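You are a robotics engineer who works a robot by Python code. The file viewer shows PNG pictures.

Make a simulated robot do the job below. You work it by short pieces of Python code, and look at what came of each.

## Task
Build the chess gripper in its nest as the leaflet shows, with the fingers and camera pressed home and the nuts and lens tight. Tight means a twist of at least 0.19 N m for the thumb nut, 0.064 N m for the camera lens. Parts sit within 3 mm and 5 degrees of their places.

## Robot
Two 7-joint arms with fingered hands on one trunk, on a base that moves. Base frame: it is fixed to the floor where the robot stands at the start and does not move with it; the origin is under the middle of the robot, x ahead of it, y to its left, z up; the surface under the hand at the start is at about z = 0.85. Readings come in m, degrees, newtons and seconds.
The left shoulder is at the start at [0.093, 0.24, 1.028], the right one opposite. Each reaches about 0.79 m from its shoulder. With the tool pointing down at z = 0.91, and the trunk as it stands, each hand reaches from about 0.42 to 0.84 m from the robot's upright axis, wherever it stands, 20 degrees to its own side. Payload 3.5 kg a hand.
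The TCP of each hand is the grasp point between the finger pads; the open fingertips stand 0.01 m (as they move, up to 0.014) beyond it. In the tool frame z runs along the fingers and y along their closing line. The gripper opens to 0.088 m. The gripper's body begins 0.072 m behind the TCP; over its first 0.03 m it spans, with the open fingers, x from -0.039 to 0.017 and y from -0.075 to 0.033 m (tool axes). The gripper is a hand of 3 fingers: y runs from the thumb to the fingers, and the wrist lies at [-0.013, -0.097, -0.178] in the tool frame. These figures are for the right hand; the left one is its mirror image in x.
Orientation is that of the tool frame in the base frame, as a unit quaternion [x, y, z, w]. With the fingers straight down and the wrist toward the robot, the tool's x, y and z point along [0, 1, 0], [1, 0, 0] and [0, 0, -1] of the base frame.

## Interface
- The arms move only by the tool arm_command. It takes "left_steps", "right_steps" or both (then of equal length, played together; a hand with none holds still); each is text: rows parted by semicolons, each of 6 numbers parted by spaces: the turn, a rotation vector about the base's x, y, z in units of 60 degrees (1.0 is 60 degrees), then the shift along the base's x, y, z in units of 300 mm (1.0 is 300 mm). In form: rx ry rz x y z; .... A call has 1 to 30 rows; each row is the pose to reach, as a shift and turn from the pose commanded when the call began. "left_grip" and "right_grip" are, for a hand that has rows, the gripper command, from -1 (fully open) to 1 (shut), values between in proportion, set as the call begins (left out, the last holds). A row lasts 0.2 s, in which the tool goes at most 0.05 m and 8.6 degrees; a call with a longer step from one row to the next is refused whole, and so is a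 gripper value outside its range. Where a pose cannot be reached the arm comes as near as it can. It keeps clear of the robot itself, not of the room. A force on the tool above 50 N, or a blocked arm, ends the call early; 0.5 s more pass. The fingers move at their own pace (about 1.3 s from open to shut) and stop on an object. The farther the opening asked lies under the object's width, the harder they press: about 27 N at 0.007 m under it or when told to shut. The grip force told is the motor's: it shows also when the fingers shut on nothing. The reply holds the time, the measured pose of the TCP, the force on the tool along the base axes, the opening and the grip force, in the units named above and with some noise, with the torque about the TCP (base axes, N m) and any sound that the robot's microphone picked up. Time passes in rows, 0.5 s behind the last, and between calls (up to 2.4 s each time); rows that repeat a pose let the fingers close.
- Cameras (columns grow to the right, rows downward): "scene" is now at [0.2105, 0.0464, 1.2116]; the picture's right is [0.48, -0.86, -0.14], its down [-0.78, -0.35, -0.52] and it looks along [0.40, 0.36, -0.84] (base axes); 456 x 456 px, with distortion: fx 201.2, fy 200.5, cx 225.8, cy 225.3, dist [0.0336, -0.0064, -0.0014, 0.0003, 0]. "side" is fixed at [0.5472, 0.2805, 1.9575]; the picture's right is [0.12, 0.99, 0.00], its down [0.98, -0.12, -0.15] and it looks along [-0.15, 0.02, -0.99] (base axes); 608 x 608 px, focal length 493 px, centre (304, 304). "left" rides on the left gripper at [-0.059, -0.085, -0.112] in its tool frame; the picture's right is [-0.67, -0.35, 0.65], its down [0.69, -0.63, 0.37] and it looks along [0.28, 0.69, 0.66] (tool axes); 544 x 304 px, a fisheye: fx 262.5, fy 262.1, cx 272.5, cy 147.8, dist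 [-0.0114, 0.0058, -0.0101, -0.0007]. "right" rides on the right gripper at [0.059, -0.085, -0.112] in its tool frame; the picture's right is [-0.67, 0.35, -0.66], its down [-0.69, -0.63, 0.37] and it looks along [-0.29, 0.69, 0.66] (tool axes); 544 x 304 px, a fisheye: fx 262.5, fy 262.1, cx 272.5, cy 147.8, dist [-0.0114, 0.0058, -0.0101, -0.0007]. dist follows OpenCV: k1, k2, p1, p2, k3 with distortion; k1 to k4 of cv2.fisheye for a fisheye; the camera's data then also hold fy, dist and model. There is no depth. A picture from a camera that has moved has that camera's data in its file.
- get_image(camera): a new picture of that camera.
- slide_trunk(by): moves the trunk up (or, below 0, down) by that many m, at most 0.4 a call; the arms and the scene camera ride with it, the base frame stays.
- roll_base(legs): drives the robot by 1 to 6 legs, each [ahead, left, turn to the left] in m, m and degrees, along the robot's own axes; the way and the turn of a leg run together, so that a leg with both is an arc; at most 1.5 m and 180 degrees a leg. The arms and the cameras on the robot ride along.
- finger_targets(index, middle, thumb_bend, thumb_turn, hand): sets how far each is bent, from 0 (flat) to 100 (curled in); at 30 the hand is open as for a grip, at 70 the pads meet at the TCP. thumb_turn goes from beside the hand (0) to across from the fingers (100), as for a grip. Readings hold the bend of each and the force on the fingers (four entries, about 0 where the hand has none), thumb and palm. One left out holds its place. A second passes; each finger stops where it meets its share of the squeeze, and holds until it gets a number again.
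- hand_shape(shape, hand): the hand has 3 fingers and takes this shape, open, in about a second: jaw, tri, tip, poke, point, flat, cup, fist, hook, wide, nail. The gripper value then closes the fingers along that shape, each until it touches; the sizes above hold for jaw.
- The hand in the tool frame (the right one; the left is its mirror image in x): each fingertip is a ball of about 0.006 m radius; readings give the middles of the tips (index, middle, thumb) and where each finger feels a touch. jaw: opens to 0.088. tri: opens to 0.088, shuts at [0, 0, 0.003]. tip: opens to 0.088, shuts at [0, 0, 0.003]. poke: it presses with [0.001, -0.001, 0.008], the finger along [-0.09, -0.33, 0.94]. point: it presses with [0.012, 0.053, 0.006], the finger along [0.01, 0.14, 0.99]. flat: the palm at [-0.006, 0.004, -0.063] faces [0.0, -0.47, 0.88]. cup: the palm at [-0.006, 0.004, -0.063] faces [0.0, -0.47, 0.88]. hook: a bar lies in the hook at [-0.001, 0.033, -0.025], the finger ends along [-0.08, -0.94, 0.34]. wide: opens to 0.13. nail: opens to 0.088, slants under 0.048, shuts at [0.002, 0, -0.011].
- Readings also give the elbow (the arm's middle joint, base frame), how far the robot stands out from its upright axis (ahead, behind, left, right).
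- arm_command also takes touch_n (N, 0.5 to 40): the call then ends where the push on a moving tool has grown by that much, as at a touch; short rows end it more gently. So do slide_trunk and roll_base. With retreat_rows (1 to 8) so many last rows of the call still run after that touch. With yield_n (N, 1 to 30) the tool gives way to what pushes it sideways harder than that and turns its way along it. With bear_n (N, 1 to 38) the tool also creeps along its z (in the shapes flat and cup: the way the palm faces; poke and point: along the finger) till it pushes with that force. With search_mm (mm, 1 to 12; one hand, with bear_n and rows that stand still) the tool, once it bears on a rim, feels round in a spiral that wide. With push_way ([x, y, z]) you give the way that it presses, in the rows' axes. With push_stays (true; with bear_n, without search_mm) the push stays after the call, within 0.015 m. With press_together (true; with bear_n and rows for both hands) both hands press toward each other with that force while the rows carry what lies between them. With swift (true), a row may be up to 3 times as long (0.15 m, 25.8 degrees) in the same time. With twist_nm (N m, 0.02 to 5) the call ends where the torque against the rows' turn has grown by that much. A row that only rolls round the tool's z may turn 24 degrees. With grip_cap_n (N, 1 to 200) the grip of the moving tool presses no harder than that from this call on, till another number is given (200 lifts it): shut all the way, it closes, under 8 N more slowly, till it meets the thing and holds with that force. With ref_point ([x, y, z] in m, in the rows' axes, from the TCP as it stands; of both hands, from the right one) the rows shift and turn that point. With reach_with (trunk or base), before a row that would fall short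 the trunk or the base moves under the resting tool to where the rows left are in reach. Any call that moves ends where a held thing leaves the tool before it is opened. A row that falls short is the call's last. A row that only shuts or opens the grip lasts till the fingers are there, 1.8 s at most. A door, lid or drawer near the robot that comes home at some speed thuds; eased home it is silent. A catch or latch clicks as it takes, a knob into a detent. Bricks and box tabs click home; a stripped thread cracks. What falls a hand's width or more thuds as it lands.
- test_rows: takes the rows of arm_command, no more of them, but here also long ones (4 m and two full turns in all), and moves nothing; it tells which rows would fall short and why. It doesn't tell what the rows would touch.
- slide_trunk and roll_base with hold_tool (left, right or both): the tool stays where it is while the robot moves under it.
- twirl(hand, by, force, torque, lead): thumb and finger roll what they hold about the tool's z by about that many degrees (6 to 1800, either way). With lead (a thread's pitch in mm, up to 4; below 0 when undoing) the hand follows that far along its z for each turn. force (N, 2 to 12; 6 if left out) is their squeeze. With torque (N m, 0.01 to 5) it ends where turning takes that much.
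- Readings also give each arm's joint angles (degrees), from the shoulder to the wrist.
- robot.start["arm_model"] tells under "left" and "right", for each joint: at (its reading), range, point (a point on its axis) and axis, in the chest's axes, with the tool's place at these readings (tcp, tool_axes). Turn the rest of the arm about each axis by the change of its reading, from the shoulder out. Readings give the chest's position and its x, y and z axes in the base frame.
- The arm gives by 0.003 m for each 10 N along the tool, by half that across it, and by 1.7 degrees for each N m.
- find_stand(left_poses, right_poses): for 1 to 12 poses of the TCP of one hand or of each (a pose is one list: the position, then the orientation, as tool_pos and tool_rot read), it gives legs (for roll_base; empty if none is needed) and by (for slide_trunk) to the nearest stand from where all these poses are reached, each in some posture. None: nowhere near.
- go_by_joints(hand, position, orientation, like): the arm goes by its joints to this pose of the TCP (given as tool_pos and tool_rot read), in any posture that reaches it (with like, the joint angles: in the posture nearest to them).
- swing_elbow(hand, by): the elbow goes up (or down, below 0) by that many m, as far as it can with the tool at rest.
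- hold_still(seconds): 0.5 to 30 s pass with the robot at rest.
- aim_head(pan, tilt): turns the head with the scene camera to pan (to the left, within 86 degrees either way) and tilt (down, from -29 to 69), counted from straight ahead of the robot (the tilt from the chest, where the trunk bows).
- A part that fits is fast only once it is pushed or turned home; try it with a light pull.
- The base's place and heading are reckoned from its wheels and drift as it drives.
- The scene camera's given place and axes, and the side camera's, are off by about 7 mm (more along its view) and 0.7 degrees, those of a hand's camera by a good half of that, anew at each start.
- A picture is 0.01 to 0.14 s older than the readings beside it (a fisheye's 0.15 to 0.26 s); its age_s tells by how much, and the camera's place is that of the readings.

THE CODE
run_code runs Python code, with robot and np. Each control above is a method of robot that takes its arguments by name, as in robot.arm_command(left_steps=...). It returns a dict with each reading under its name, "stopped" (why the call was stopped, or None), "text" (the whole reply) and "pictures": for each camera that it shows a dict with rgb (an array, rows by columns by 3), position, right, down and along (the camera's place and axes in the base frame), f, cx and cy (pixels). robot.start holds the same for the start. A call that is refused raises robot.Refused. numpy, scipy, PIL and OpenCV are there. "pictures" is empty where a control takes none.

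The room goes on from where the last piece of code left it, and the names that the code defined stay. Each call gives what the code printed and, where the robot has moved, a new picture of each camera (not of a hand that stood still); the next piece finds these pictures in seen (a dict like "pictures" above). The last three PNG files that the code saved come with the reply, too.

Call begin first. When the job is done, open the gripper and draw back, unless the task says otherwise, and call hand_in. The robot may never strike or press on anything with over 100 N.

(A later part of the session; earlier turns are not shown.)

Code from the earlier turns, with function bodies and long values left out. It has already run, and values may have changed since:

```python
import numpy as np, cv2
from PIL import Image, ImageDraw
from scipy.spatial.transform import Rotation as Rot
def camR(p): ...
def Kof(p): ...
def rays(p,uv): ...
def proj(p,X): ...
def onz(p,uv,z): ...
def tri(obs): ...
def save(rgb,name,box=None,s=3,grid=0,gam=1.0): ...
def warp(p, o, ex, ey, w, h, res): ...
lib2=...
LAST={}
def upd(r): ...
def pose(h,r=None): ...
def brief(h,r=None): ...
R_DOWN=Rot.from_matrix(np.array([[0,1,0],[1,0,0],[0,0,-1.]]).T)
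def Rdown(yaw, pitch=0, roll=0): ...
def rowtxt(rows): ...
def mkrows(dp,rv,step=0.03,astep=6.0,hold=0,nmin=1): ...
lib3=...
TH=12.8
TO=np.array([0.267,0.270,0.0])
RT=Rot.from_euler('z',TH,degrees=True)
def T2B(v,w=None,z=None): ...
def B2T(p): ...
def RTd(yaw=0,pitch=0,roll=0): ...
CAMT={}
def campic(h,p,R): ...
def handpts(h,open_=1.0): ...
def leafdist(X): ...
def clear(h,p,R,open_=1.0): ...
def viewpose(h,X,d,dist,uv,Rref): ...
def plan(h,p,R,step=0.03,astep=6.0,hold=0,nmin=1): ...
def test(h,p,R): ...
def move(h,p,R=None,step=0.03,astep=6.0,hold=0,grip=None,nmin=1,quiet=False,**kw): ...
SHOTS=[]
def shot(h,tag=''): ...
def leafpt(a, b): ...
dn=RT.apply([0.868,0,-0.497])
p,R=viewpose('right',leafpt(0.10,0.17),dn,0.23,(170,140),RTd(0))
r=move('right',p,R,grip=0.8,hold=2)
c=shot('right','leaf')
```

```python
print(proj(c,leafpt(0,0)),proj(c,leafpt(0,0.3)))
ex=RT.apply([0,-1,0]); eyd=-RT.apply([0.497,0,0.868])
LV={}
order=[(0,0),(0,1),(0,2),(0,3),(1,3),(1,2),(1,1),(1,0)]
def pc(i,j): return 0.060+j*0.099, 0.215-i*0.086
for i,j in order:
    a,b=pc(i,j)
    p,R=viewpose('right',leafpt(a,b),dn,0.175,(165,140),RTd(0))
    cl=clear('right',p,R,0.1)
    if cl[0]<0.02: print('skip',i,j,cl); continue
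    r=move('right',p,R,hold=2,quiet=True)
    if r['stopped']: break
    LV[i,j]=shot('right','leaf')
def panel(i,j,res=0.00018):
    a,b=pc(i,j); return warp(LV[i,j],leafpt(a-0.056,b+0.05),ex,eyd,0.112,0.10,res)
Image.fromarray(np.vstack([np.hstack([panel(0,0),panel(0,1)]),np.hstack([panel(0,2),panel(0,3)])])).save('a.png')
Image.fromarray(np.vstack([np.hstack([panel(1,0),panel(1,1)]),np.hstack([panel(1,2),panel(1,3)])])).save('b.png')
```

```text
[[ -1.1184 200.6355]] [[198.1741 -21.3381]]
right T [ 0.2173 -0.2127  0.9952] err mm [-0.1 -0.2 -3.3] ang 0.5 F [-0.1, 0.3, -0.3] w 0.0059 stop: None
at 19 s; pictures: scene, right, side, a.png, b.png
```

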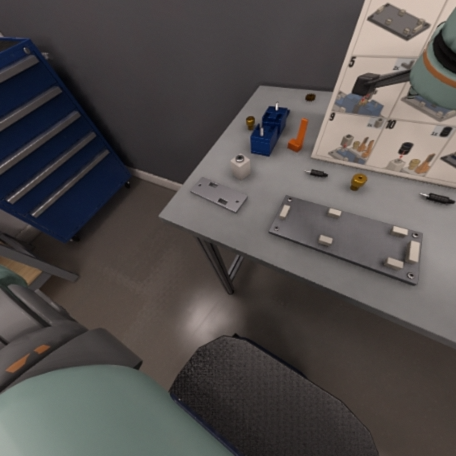

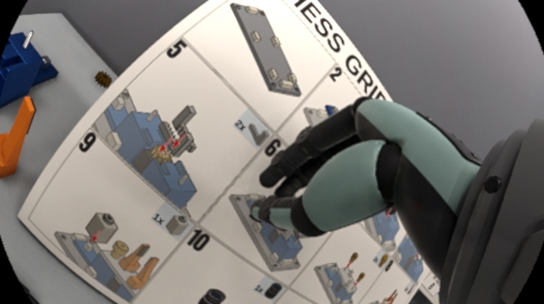

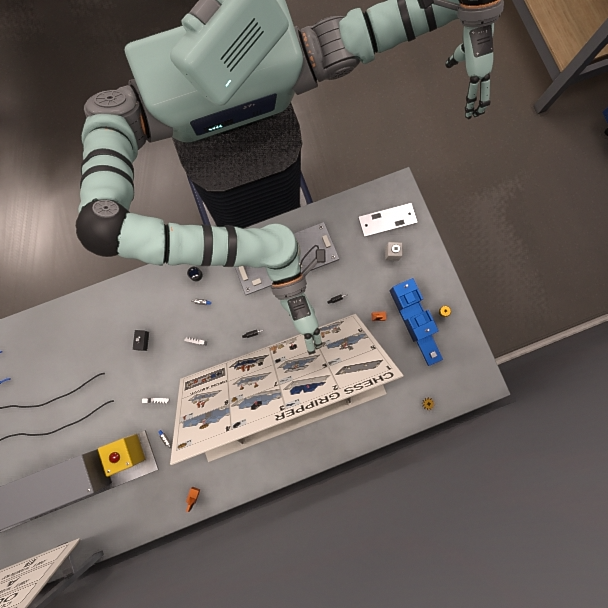

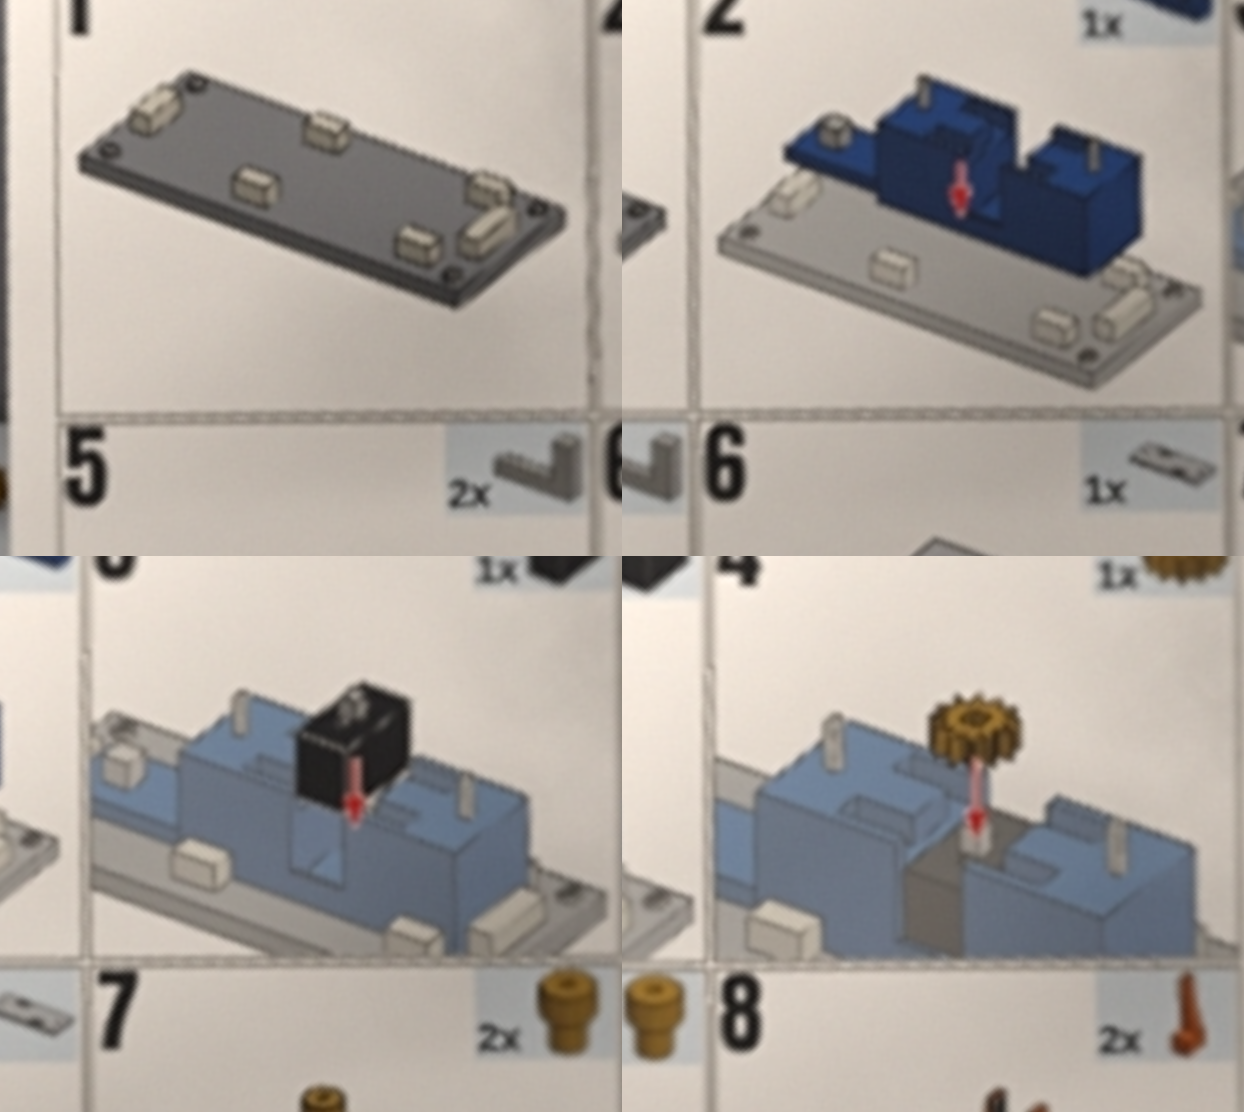

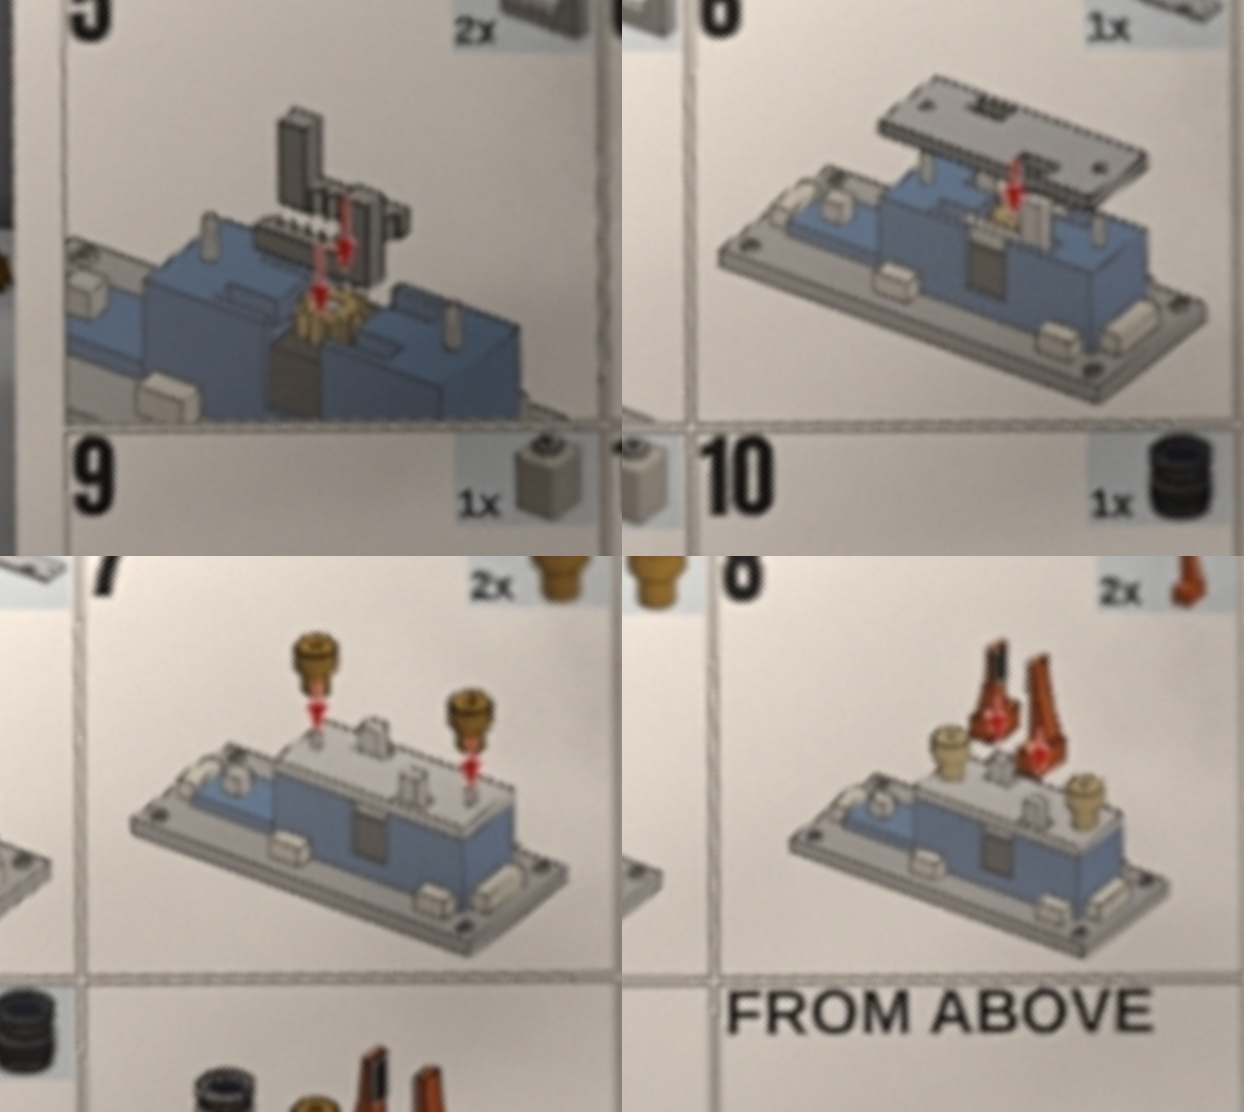

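```python
dn2=RT.apply([np.cos(np.radians(38)),0,-np.sin(np.radians(38))])
for j in range(4):
    a,b=pc(2,j); b+=0.005
    p,R=viewpose('right',leafpt(a,b),dn2,0.17,(165,140),RTd(0))
    cl=clear('right',p,R,0.1); print(B2T(p),cl)
    if cl[0]<0.018: print('skip',j,cl); continue
    r=move('right',p,R,hold=2,quiet=True)
    if r['stopped']: break
    LV[2,j]=shot('right','leaf')
def panel(i,j,res=0.00016):
    a,b=pc(i,j); return warp(LV[i,j],leafpt(a-0.052,b+0.056),ex,eyd,0.108,0.092,res)
Image.fromarray(np.vstack([np.hstack([panel(2,0),panel(2,1)]),np.hstack([panel(2,2),panel(2,3)])])).save('a.png')
```

```text
[ 0.1858 -0.0145  0.9283] (0.012702582070304412, 0.06570340811692466)
skip 0 (0.012702582070304412, 0.06570340811692466)
[ 0.1858 -0.1135  0.9283] (0.012702582070304412, 0.06570340811692466)
skip 1 (0.012702582070304412, 0.06570340811692466)
[ 0.1858 -0.2125  0.9283] (0.012702582070304464, 0.06570340811692466)
skip 2 (0.012702582070304464, 0.06570340811692466)
[ 0.1858 -0.3115  0.9283] (0.012702582070304485, 0.06570340811692466)
skip 3 (0.012702582070304485, 0.06570340811692466)
Traceback (most recent call last):
  File "code7", line 13, in <module>
    Image.fromarray(np.vstack([np.hstack([panel(2,0),panel(2,1)]),np.hstack([panel(2,2),panel(2,3)])])).save('a.png')
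                                          ~~~~~^^^^^
  File "code7", line 12, in panel
    a,b=pc(i,j); return warp(LV[i,j],leafpt(a-0.052,b+0.056),ex,eyd,0.108,0.092,res)
                             ~~^^^^^
KeyError: (2, 0)
at 19 s; pictures: none, as the robot has not moved
```

```python
for j in range(4):
    a,b=pc(2,j); b+=0.005
    p,R=viewpose('right',leafpt(a,b),dn2,0.18,(165,140),RTd(0))
    cl=clear('right',p,R,0.1); print(B2T(p),cl)
    if cl[0]<0.018: print('skip',j,cl); continue
    r=move('right',p,R,hold=2,quiet=True)
    if r['stopped']: break
    LV[2,j]=shot('right','leaf')
Image.fromarray(np.vstack([np.hstack([panel(2,0),panel(2,1)]),np.hstack([panel(2,2),panel(2,3)])])).save('a.png')
```

```text
[ 0.1779 -0.0145  0.9344] (0.022600144158804306, 0.07186002287018123)
[ 0.1779 -0.1135  0.9344] (0.022600144158804306, 0.07186002287018123)
[ 0.1779 -0.2125  0.9344] (0.02260014415880426, 0.07186002287018123)
[ 0.1779 -0.3115  0.9344] (0.022600144158804413, 0.07186002287018123)
at 25 s; pictures: scene, right, side, a.png
```

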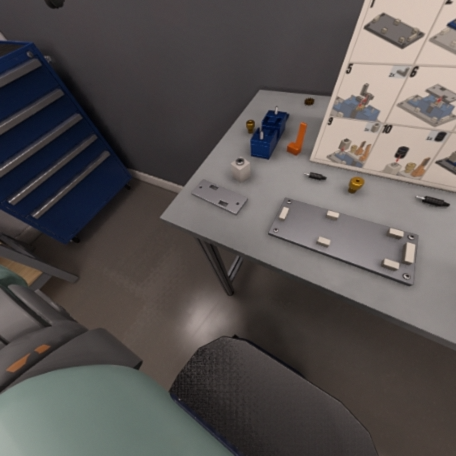

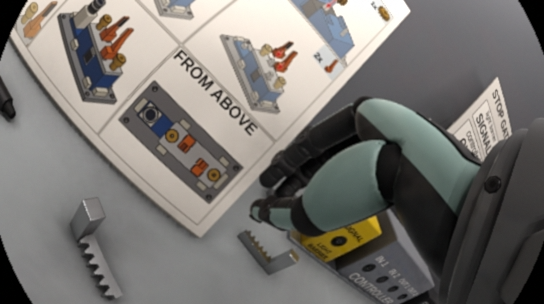

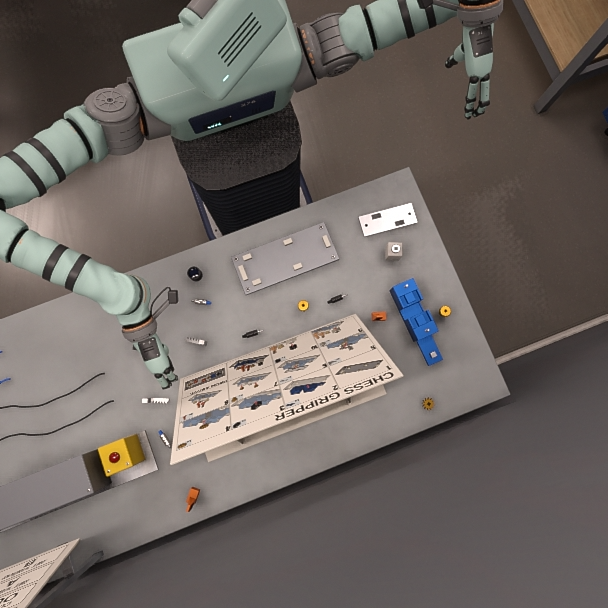

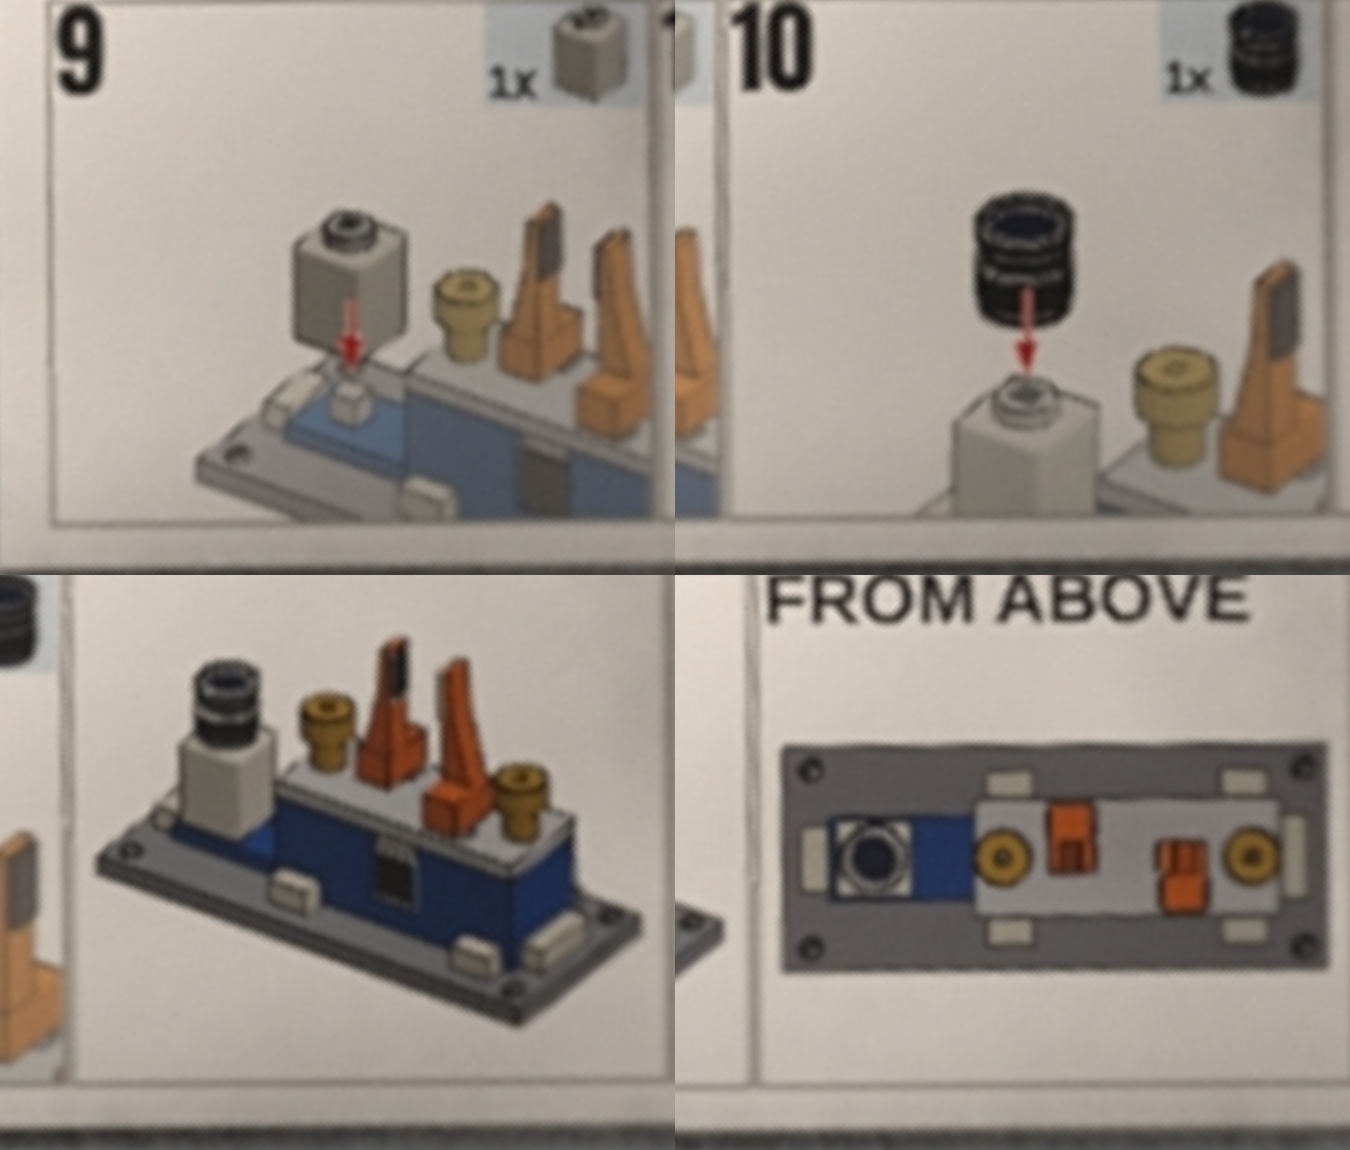

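```python
move('right',T2B(0.10,-0.25,1.02),RTd(0,20),quiet=True)
cal=[((0.12,-0.20,1.03),0,25,0),((0.12,-0.16,1.05),30,20,0),((0.10,-0.10,1.02),50,10,0),((0.12,-0.12,1.02),10,45,0),((0.14,-0.12,1.05),0,10,20),((0.12,-0.14,1.03),0,20,-20),((0.12,-0.08,1.0),-25,25,0),((0.10,-0.06,1.0),-35,5,0),((0.10,-0.06,0.98),0,0,0)]
for t,y,pi,ro in cal:
    p=T2B(t);R=RTd(y,pi,ro); cl=clear('right',p,R,0.1); tx=test('right',p,R)
    if min(cl)<0.04 or 'every row' not in tx: print('skip',t,y,cl,tx[:150]); continue
    r=move('right',p,R,hold=3,quiet=True)
    if r['stopped']: break
    shot('right','cal')
print(len(SHOTS))
def sheet(L,name,nc=3,s=1):
    ims=[np.asarray(c['rgb'] if isinstance(c,dict) else c) for c in L]
    while len(ims)%nc: ims.append(np.zeros_like(ims[0]))
    save(np.vstack([np.hstack(ims[i:i+nc]) for i in range(0,len(ims),nc)]),name,None,s)
sheet([c for c in SHOTS if c['tag']=='cal'],'a.png')
```

```text
right T [ 0.1185 -0.2026  1.029 ] err mm [-1.5 -2.6 -1. ] ang 0.4 F [0.3, 0.6, -0.8] w 0.0059 stop: None
right T [ 0.122  -0.1577  1.0513] err mm [2.  2.3 1.3] ang 0.2 F [0.3, 0.1, -0.5] w 0.0059 stop: None
skip (0.1, -0.1, 1.02) 50 (0.12866197818076316, 0.15922444344623965) right hand would fall short: row 2 (row 2: joint 7 at its end (1 is at the shoulder); short by 0.01 m and 4.0 degrees; another posture of the arm reac
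skip (0.12, -0.12, 1.02) 10 (0.11759274618662743, 0.1542318759132869) right hand would fall short: row 3 (row 3: joint 5 at its end (1 is at the shoulder); short by 0.019 m and 11.0 degrees; another posture of the arm re
23
at 40 s; pictures: scene, right, side, a.png
```

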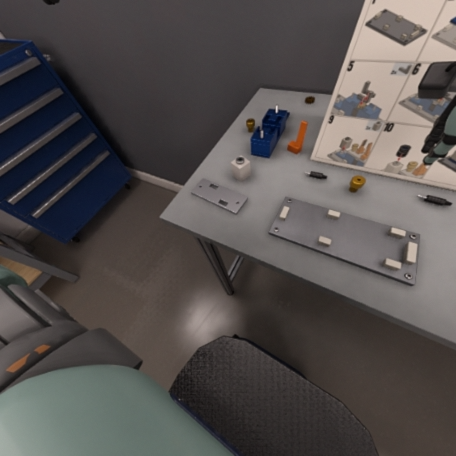

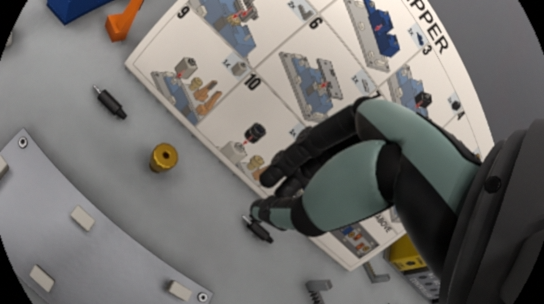

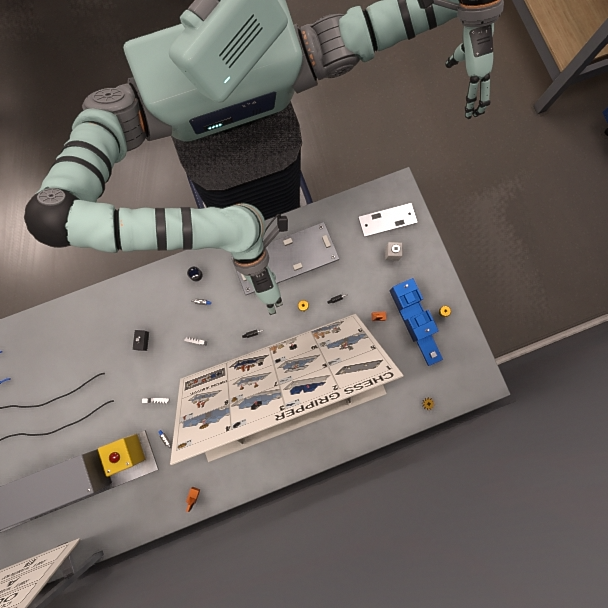

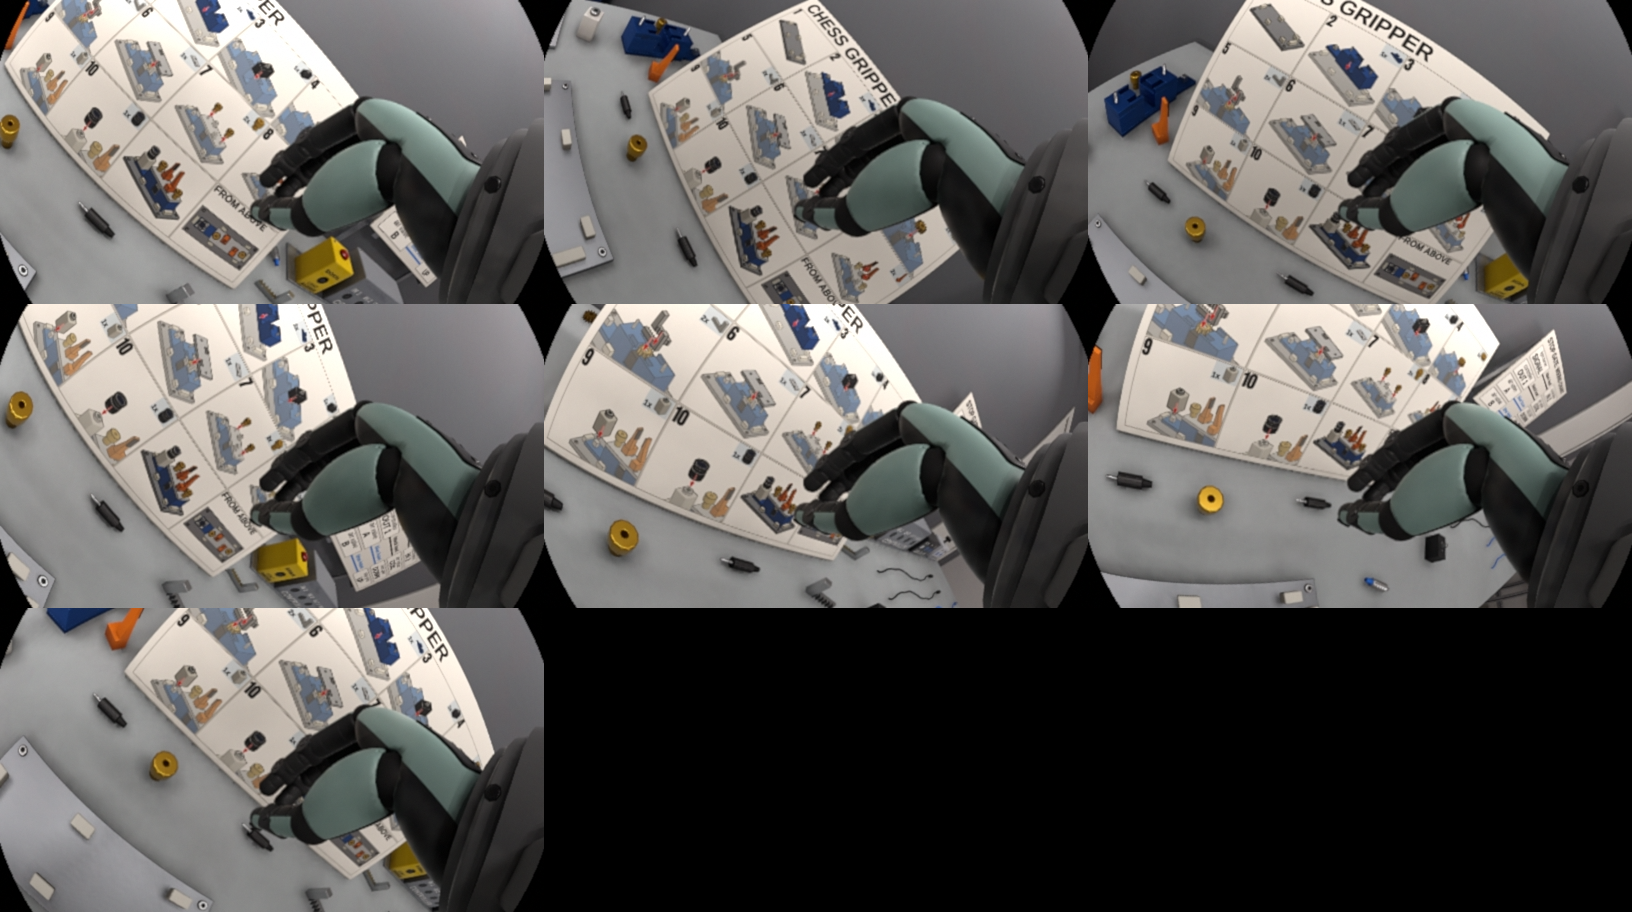

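```python
move('right',T2B(0.03,-0.36,1.03),RTd(0,0),quiet=True)
print(LAST['right_joint angles'],LAST['left_joint angles'])
p=T2B(0.06,0.2,1.05);R=RTd(0,10); print(test('left',p,R))
```

```text
[138.8, 113.2, -98.3, 123.6, -113.6, 87.0, -165.3] [-1.3, 105.9, 81.4, 107.9, 164.5, -143.6, 92.9]
every row is in reach
left fingertips at the last pose, as now bent (base frame): [[0.328, 0.484, 1.059], [0.326, 0.498, 1.058], [0.232, 0.467, 1.042]]
at 43 s; pictures: scene, right, side
```

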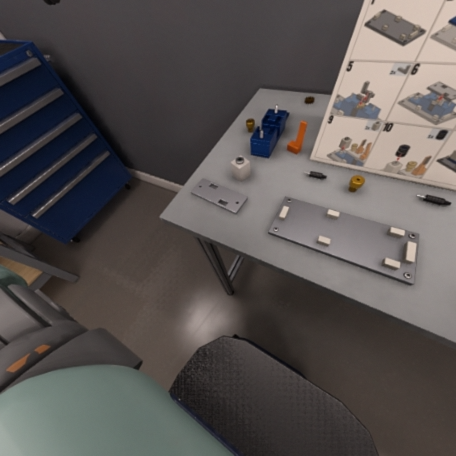

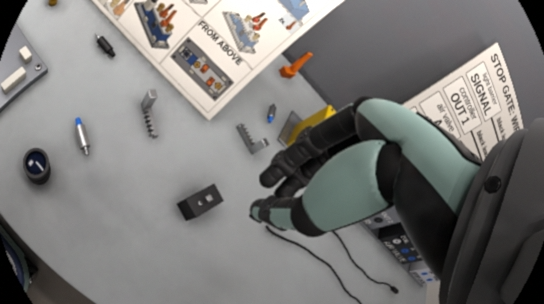

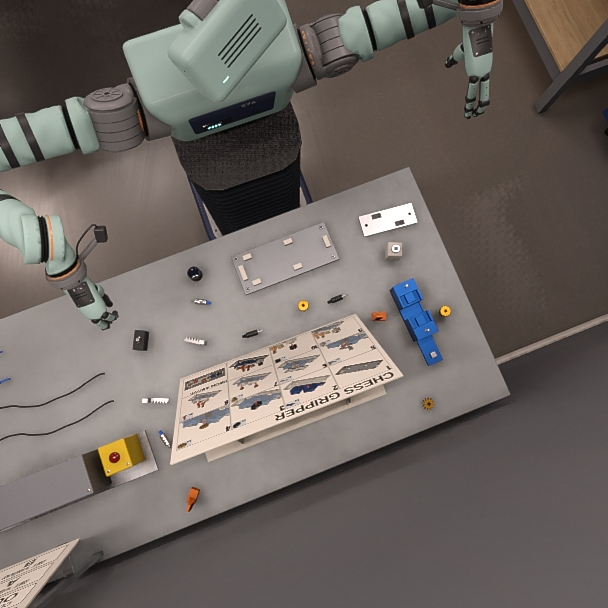

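```python
shot('right','parts')
move('left',T2B(0.06,0.2,1.07),RTd(0,10),grip=0.8,hold=3,quiet=True); shot('left','cal')
cal=[((0.14,0.10,1.03),0,25,0),((0.14,0.08,1.05),-30,20,0),((0.10,0.06,1.02),-50,10,0),((0.14,0.06,1.02),-10,45,0),((0.16,0.04,1.05),0,10,-20),((0.15,0.04,1.03),0,20,20),((0.13,0.02,1.0),25,25,0),((0.10,0.02,1.0),35,5,0),((0.10,0.03,0.98),0,0,0),((0.16,0.05,0.97),0,25,0),((0.21,0.05,1.05),0,25,0)]
for t,y,pi,ro in cal:
    p=T2B(t);R=RTd(y,pi,ro); cl=clear('left',p,R,0.1); tx=test('left',p,R)
    if min(cl)<0.04 or 'every row' not in tx: print('skip',t,y,cl,tx[:150]); continue
    r=move('left',p,R,hold=3,quiet=True)
    if r['stopped']: break
    shot('left','cal'); print(LAST['left_joint angles'])
sheet([c for c in SHOTS if c['tag']=='cal' and c['cam']=='left'],'a.png')
```

```text
skip (0.14, 0.1, 1.03) 0 (0.10361175596960705, 0.16679215450382368) left hand would fall short: row 3 (row 3: joint 2 at its end (1 is at the shoulder); short by 0.025 m and 3.0 degrees; another posture of the arm reac
[-35.7, 146.3, 70.9, 104.6, 95.0, -39.4, 59.5]
skip (0.1, 0.06, 1.02) -50 (0.12866197818076316, 0.15922444344623965) left hand would fall short: row 2 (row 2: joint 2 at its end (1 is at the shoulder); short by 0.006 m and 3.0 degrees; another posture of the arm reac
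skip (0.14, 0.06, 1.02) -10 (0.10023604267832406, 0.1542318759132869) left hand would fall short: row 2, 3 (row 2: joint 2 at its end (1 is at the shoulder); short by 0.004 m and 3.0 degrees; another posture of the arm r
skip (0.16, 0.04, 1.05) 0 (0.08745983432871059, 0.1889982745130402) left hand would fall short: row 1, 2, 3 (row 1: joint 2 at its end (1 is at the shoulder); short by 0.009 m and 6.0 degrees; another posture of the ar
skip (0.15, 0.04, 1.03) 0 (0.09320785184386943, 0.16767694606629424) left hand would fall short: row 1, 2, 3, 4 (row 1: joint 2 at its end (1 is at the shoulder); short by 0.009 m and 7.0 degrees; another posture of the
skip (0.13, 0.02, 1.0) 25 (0.09642020521924856, 0.13679215450382343) left hand would fall short: row 1, 2, 3, 4, 5 (row 1: joint 2 at its end (1 is at the shoulder); short by 0.01 m and 6.0 degrees; another posture of t
skip (0.1, 0.02, 1.0) 35 (0.11553153932505332, 0.1401011908792409) left hand would fall short: row 1, 2, 3, 4, 5, 6 (row 1: joint 2 at its end (1 is at the shoulder); short by 0.009 m and 6.0 degrees; another posture 
skip (0.1, 0.03, 0.98) 0 (0.10158041284345859, 0.12) left hand would fall short: row 1, 2, 3 (row 1: joint 2 at its end (1 is at the shoulder); short by 0.023 m and 9.0 degrees; another posture of the ar
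skip (0.16, 0.05, 0.97) 0 (0.056443920481393274, 0.1067921545038234) left hand would fall short: row 1, 2, 3 (row 1: joint 2 at its end (1 is at the shoulder); short by 0.017 m and 5.0 degrees; another posture of the ar
skip (0.21, 0.05, 1.05) 0 (0.05280033768384877, 0.1867921545038237) left hand would fall short: row 1, 2, 3 (row 1: joint 2 at its end (1 is at the shoulder); short by 0.019 m and 7.0 degrees; another posture of the ar
at 48 s; pictures: scene, left, side, a.png
```

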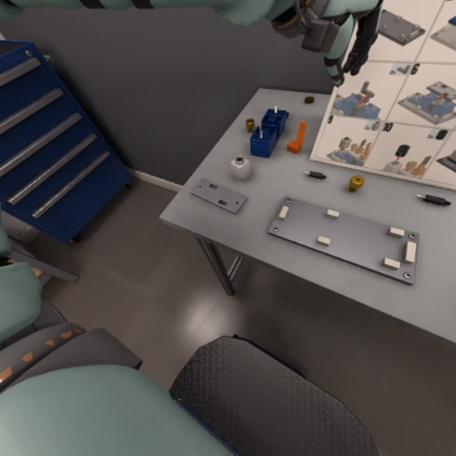

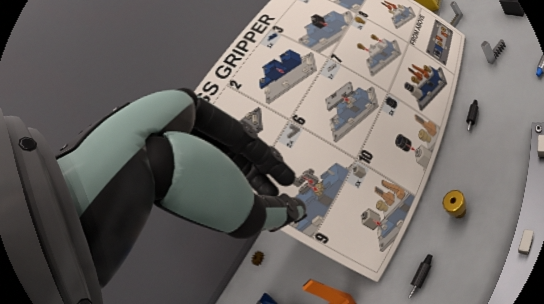

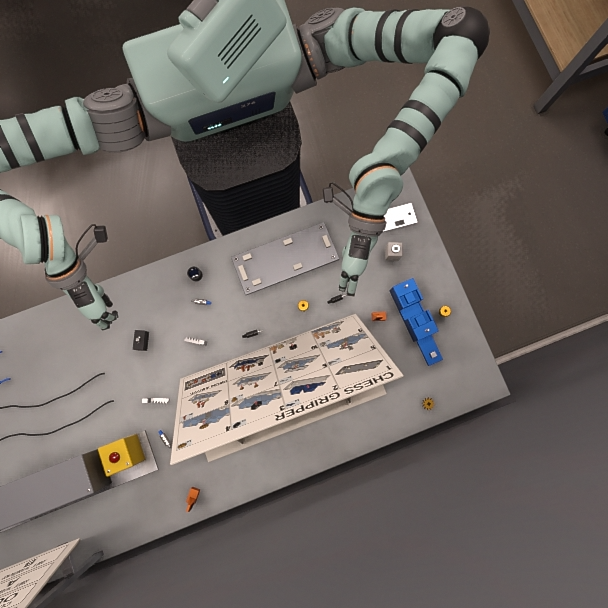

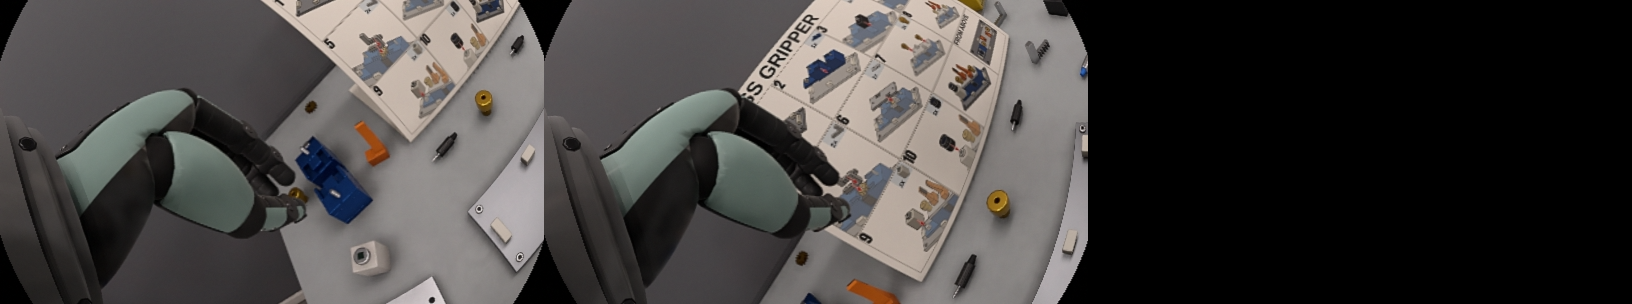

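```python
lib4 = r'''
from scipy.optimize import least_squares
AM=robot.start['arm_model']
def chest():
    return np.array(LAST['chest position']), np.array(LAST['chest axes']).T
def fk(h,q,ch=None,allpts=False):
    m=AM[h]; R=np.eye(3); t=np.zeros(3); pts=[]
    for i in range(7):
        pt=np.array(m['point'][i]); ax=np.array(m['axis'][i]); ax=ax/np.linalg.norm(ax)
        pts.append(R@pt+t)
        Ri=cv2.Rodrigues(ax*np.radians(q[i]-m['at'][i]))[0]
        t=t+R@(pt-Ri@pt); R=R@Ri
    cp,cR=ch or chest()
    p=cp+cR@(R@np.array(m['tcp'])+t); M=cR@R@np.array(m['tool_axes']).T
    if allpts: return p,M,np.array([cp+cR@x for x in pts])
    return p,M
def ik(h,p,R,q0,ch=None,wq=0.0003):
    lo,hi=np.array(AM[h]['range']).T; Rm=R.as_matrix(); q0=np.clip(q0,lo+1,hi-1)
    def f(q):
        a,M=fk(h,q,ch)
        mar=np.minimum(q-lo,hi-q)
        return np.r_[(a-p)*10,cv2.Rodrigues(M@Rm.T)[0].ravel()*2,np.maximum(0,25-mar)*wq]
    s=least_squares(f,q0,bounds=(lo,hi),max_nfev=60)
    a,M=fk(h,s.x,ch)
    return s.x,np.linalg.norm(a-p),np.degrees(np.linalg.norm(cv2.Rodrigues(M@Rm.T)[0])),np.minimum(s.x-lo,hi-s.x).min()
def iks(h,p,R,n=20,ch=None):
    lo,hi=np.array(AM[h]['range']).T; out=[]; rs=np.random.RandomState(0)
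    for i in range(n):
        q,e,ea,mar=ik(h,p,R,lo+(hi-lo)*rs.rand(7),ch)
        if e<0.002 and ea<1 and not any(np.abs(q-o[0]).max()<25 for o in out): out.append((q,mar))
    return sorted(out,key=lambda o:-o[1])
'''
open('lib4.py','w').write(lib4); exec(lib4)
for h in ('left','right'): print(fk(h,LAST[h+'_joint angles'])[0],pose(h)[0])
for h,t in (('left',(0,0,0.92)),('right',(0,-0.03,0.92))):
  for y in (-90,-45,0,45,90):
    print(h,y)
    for q,m in iks(h,T2B(t),RTd(y),14): print('   ',q.round(0),round(m),'elbow',B2T(fk(h,q,None,True)[2][3]).round(2))
```

```text
[0.3817 0.3765 1.0545] [0.385  0.3796 1.0507]
[ 0.3733 -0.0785  1.0326] [ 0.3761 -0.0754  1.0294]
left -90
    [ 98.  56. -63. 115. 122. -70.   8.] 29 elbow [-0.06  0.37  1.07]
    [  68.   19.  -16.  113.  126. -139.   41.] 25 elbow [-0.07  0.26  0.87]
    [  88.   51.  -50.  115. -107.   83.  147.] 25 elbow [-0.06  0.36  1.02]
    [120.  60. -92. 115. -73.  48. 147.] 25 elbow [-0.08  0.36  1.16]
    [ 158.   43. -142.  114. -149.  -30.  -83.] 5 elbow [-0.14  0.25  1.29]
left -45
    [  73.   31.  -31.  127.  103. -131.   86.] 17 elbow [-0.06  0.3   0.91]
    [ 89.  49. -51. 128.  96. -99.  81.] 16 elbow [-0.05  0.35  1.02]
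    [ 151.   52. -123.  128.   81.  -32.   82.] 16 elbow [-0.13  0.3   1.27]
    [ 102.   56.  -66.  129. -133.   82. -148.] 15 elbow [-0.06  0.36  1.08]
    [ 133.   59. -102.  129. -120.   51. -128.] 15 elbow [-0.09  0.34  1.2 ]
left 0
    [ 107.   42.  -68.  127.  109. -128.  150.] 17 elbow [-0.03  0.29  1.09]
    [ 145.   43. -108.  127. -125.   78.  -85.] 17 elbow [-0.1   0.26  1.25]
    [ 158.   38. -121.  127.   98.  -61.  136.] 12 elbow [-0.14  0.22  1.29]
    [  93.   34.  -53.  127.  164.  159. -155.] 0 elbow [-0.03  0.28  1.01]
left 45
    [ 128.   33.  -87.  112. -139.  133.  -81.] 25 elbow [-0.05  0.22  1.17]
    [ 122.   32.  -82.  112.  143. -144. -156.] 16 elbow [-0.04  0.22  1.14]
    [ 161.   23. -122.  111.  136.  -79.  162.] 9 elbow [-0.15  0.14  1.29]
left 90
    [ 131.   26.  -95.   92. -119.  139.  -56.] 25 elbow [-0.05  0.18  1.18]
    [ 141.   24. -106.   93.  164. -122. -146.] 0 elbow [-0.08  0.16  1.21]
right -90
    [ 131.   27.  -95.   94. -119.  139.  -56.] 25 elbow [-0.05 -0.21  1.18]
    [ 142.   25. -108.   94.  164. -121. -147.] 0 elbow [-0.08 -0.19  1.22]
right -45
    [ 127.   34.  -87.  114. -140.  134.  -82.] 24 elbow [-0.05 -0.25  1.17]
    [ 122.   34.  -82.  114.  143. -144. -156.] 16 elbow [-0.04 -0.25  1.14]
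    [ 161.   24. -123.  113.  135.  -80.  163.] 9 elbow [-0.15 -0.17  1.29]
right 0
    [ 106.   44.  -67.  129.  110. -128.  150.] 15 elbow [-0.03 -0.32  1.08]
    [ 145.   45. -108.  129. -125.   78.  -86.] 15 elbow [-0.1  -0.29  1.25]
    [ 157.   40. -120.  128.   97.  -63.  136.] 13 elbow [-0.13 -0.26  1.29]
    [  92.   36.  -52.  128.  164.  160. -156.] 0 elbow [-0.03 -0.31  1.  ]
right 45
    [  72.   32.  -30.  128.  104. -131.   85.] 16 elbow [-0.06 -0.33  0.91]
    [  87.   50.  -49.  129.   97. -100.   80.] 15 elbow [-0.06 -0.38  1.01]
    [ 102.   58.  -67.  130. -132.   81. -148.] 14 elbow [-0.07 -0.39  1.09]
    [ 134.   61. -103.  130. -119.   50. -129.] 14 elbow [-0.1  -0.37  1.2 ]
    [ 156.   51. -130.  129.   78.  -26.   83.] 14 elbow [-0.14 -0.31  1.28]
right 90
    [  68.   23.  -18.  114.  126. -135.   38.] 29 elbow [-0.07 -0.29  0.88]
    [ 97.  58. -63. 116. 123. -70.   7.] 28 elbow [-0.07 -0.4   1.07]
    [121.  62. -93. 116. -72.  48. 146.] 26 elbow [-0.08 -0.39  1.16]
    [ 95.  57. -60. 116. -98.  73. 148.] 24 elbow [-0.06 -0.4   1.05]
at 48 s; pictures: none, as the robot has not moved
```

```python
move('left',T2B(0.03,0.25,1.10),RTd(-30,10),quiet=True)
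move('left',T2B(-0.03,0.33,1.15),RTd(-20,0),quiet=True)
print(LAST['left_joint angles'])
p=T2B(0.0,0.28,1.12);R=RTd(0,0)
q,e,ea,m=ik('left',p,R,np.array([145,60,-100,120,-120,85,-130.])); print(q,e,ea,m)
try:
    r=upd(robot.go_by_joints(hand='left',position=p.tolist(),orientation=R.as_quat().tolist(),like=q.tolist())); print(r['stopped'],r['left_joint angles'],B2T(pose('left')[0]))
except robot.Refused as e: print(e)
```

```text
[-12.8, 111.0, 76.8, 103.7, 149.9, -110.2, 52.7]
[ 146.1806  102.5431  -87.0795  120.5907 -113.0117  106.3761 -164.3981] 3.661875609305593e-06 0.0014502716959636664 7.601901358385476
None [-65.5, 119.7, 121.8, 114.9, -120.6, 109.2, -165.7] [-0.0014  0.2809  1.1204]
at 57 s; pictures: scene, left, side
```

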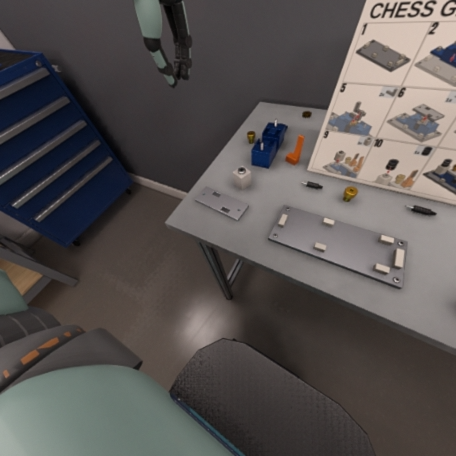

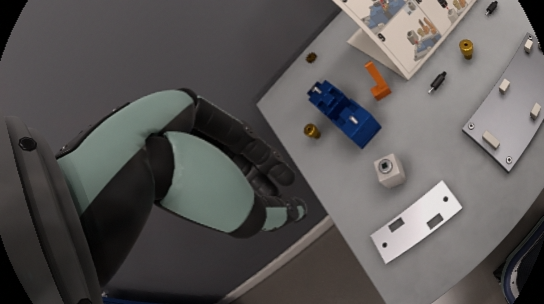

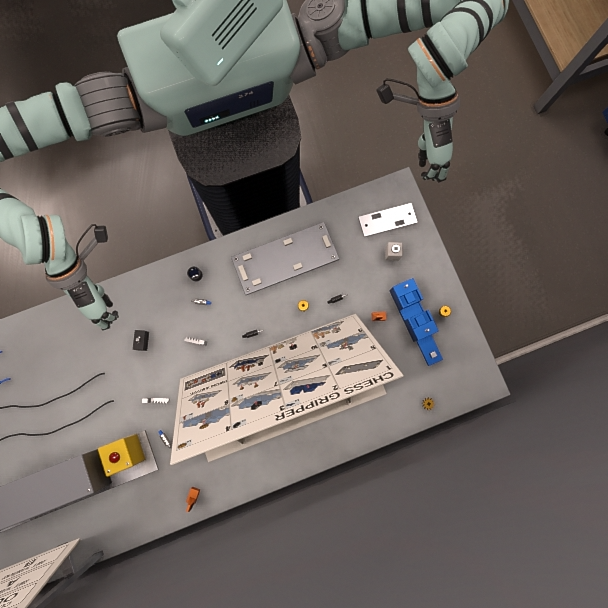

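```python
print(LAST['chest position'],LAST['trunk travel left (down, up)'])
p=T2B(0.0,0.15,1.08);R=RTd(0,0)
q,e,ea,m=ik('left',p,R,np.array([145,60,-100,120,-120,85,-130.])); print(q,e,ea,m)
try:
    r=upd(robot.go_by_joints(hand='left',position=p.tolist(),orientation=R.as_quat().tolist(),like=q.tolist())); print(r['stopped'],r['left_joint angles'],B2T(pose('left')[0]))
except robot.Refused as e: print(e)
print(LAST['chest position'],LAST['trunk travel left (down, up)'])
```

```text
[-0.1151, 0.1761, 1.0571] [-0.141, 0.314]
[ 145.0507   81.4058  -93.4735  128.7237 -113.8382   93.9303 -130.6058] 1.9493816815952696e-06 0.0 15.276336813364196
None [143.7, 81.8, -90.3, 129.1, -114.2, 96.2, -131.2] [0.0015 0.1507 1.0794]
[-0.1124, 0.1748, 1.0557] [-0.141, 0.314]
at 62 s; pictures: scene, left, side
```

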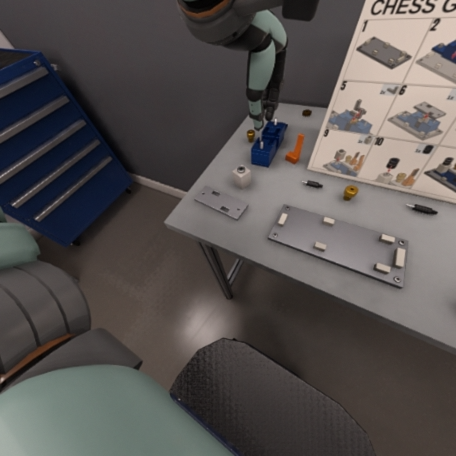

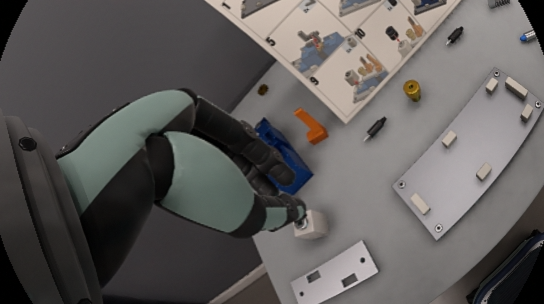

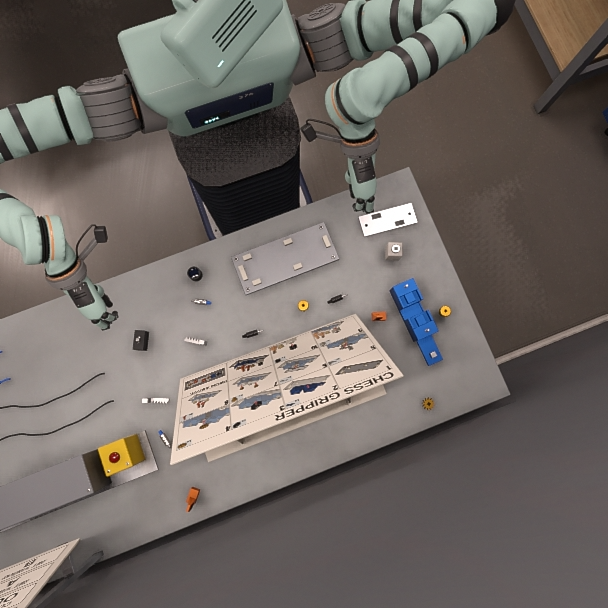

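```python
for t,y,pi,ro in cal:
    p=T2B(t);R=RTd(y,pi,ro); cl=clear('left',p,R,0.1); tx=test('left',p,R)
    if min(cl)<0.04 or 'every row' not in tx: print('skip',t,y,cl,tx[:150]); continue
    r=move('left',p,R,hold=3,quiet=True)
    if r['stopped']: break
    shot('left','cal'); print(LAST['left_joint angles'])
sheet([c for c in SHOTS if c['tag']=='cal' and c['cam']=='left'],'a.png')
```

```text
[130.0, 65.2, -97.6, 122.0, -155.4, 84.9, -106.9]
left T [0.1421 0.079  1.052 ] err mm [ 2.1 -1.   2. ] ang 0.3 F [1.1, 0.0, 0.4] w 0.0069 stop: None
[124.7, 72.9, -90.1, 113.7, -122.4, 49.6, -137.3]
[124.4, 71.5, -90.5, 111.8, -94.0, 46.8, -170.9]
skip (0.14, 0.06, 1.02) -10 (0.10023604267832406, 0.1542318759132869) left hand would fall short: row 4, 5 (row 4: joint 5 at its end (1 is at the shoulder); short by 0.007 m and 8.0 degrees; another posture of the arm r
left T [0.1631 0.0409 1.049 ] err mm [ 3.1  0.9 -1. ] ang 0.6 F [0.0, -0.2, -1.0] w 0.0069 stop: None
[129.5, 62.0, -93.7, 105.1, -122.6, 60.8, -107.1]
[147.4, 38.4, -113.8, 102.4, -136.8, 90.8, -114.7]
[144.9, 33.0, -112.3, 104.9, -141.9, 103.1, -87.1]
[141.9, 36.9, -104.4, 97.5, -123.7, 106.0, -95.0]
[133.8, 51.1, -99.1, 109.3, -123.9, 81.8, -113.1]
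[131.2, 51.1, -107.7, 115.1, -159.3, 81.2, -92.7]
[134.9, 51.8, -103.4, 100.3, -145.1, 73.2, -106.9]
at 81 s; pictures: scene, left, side, a.png
```

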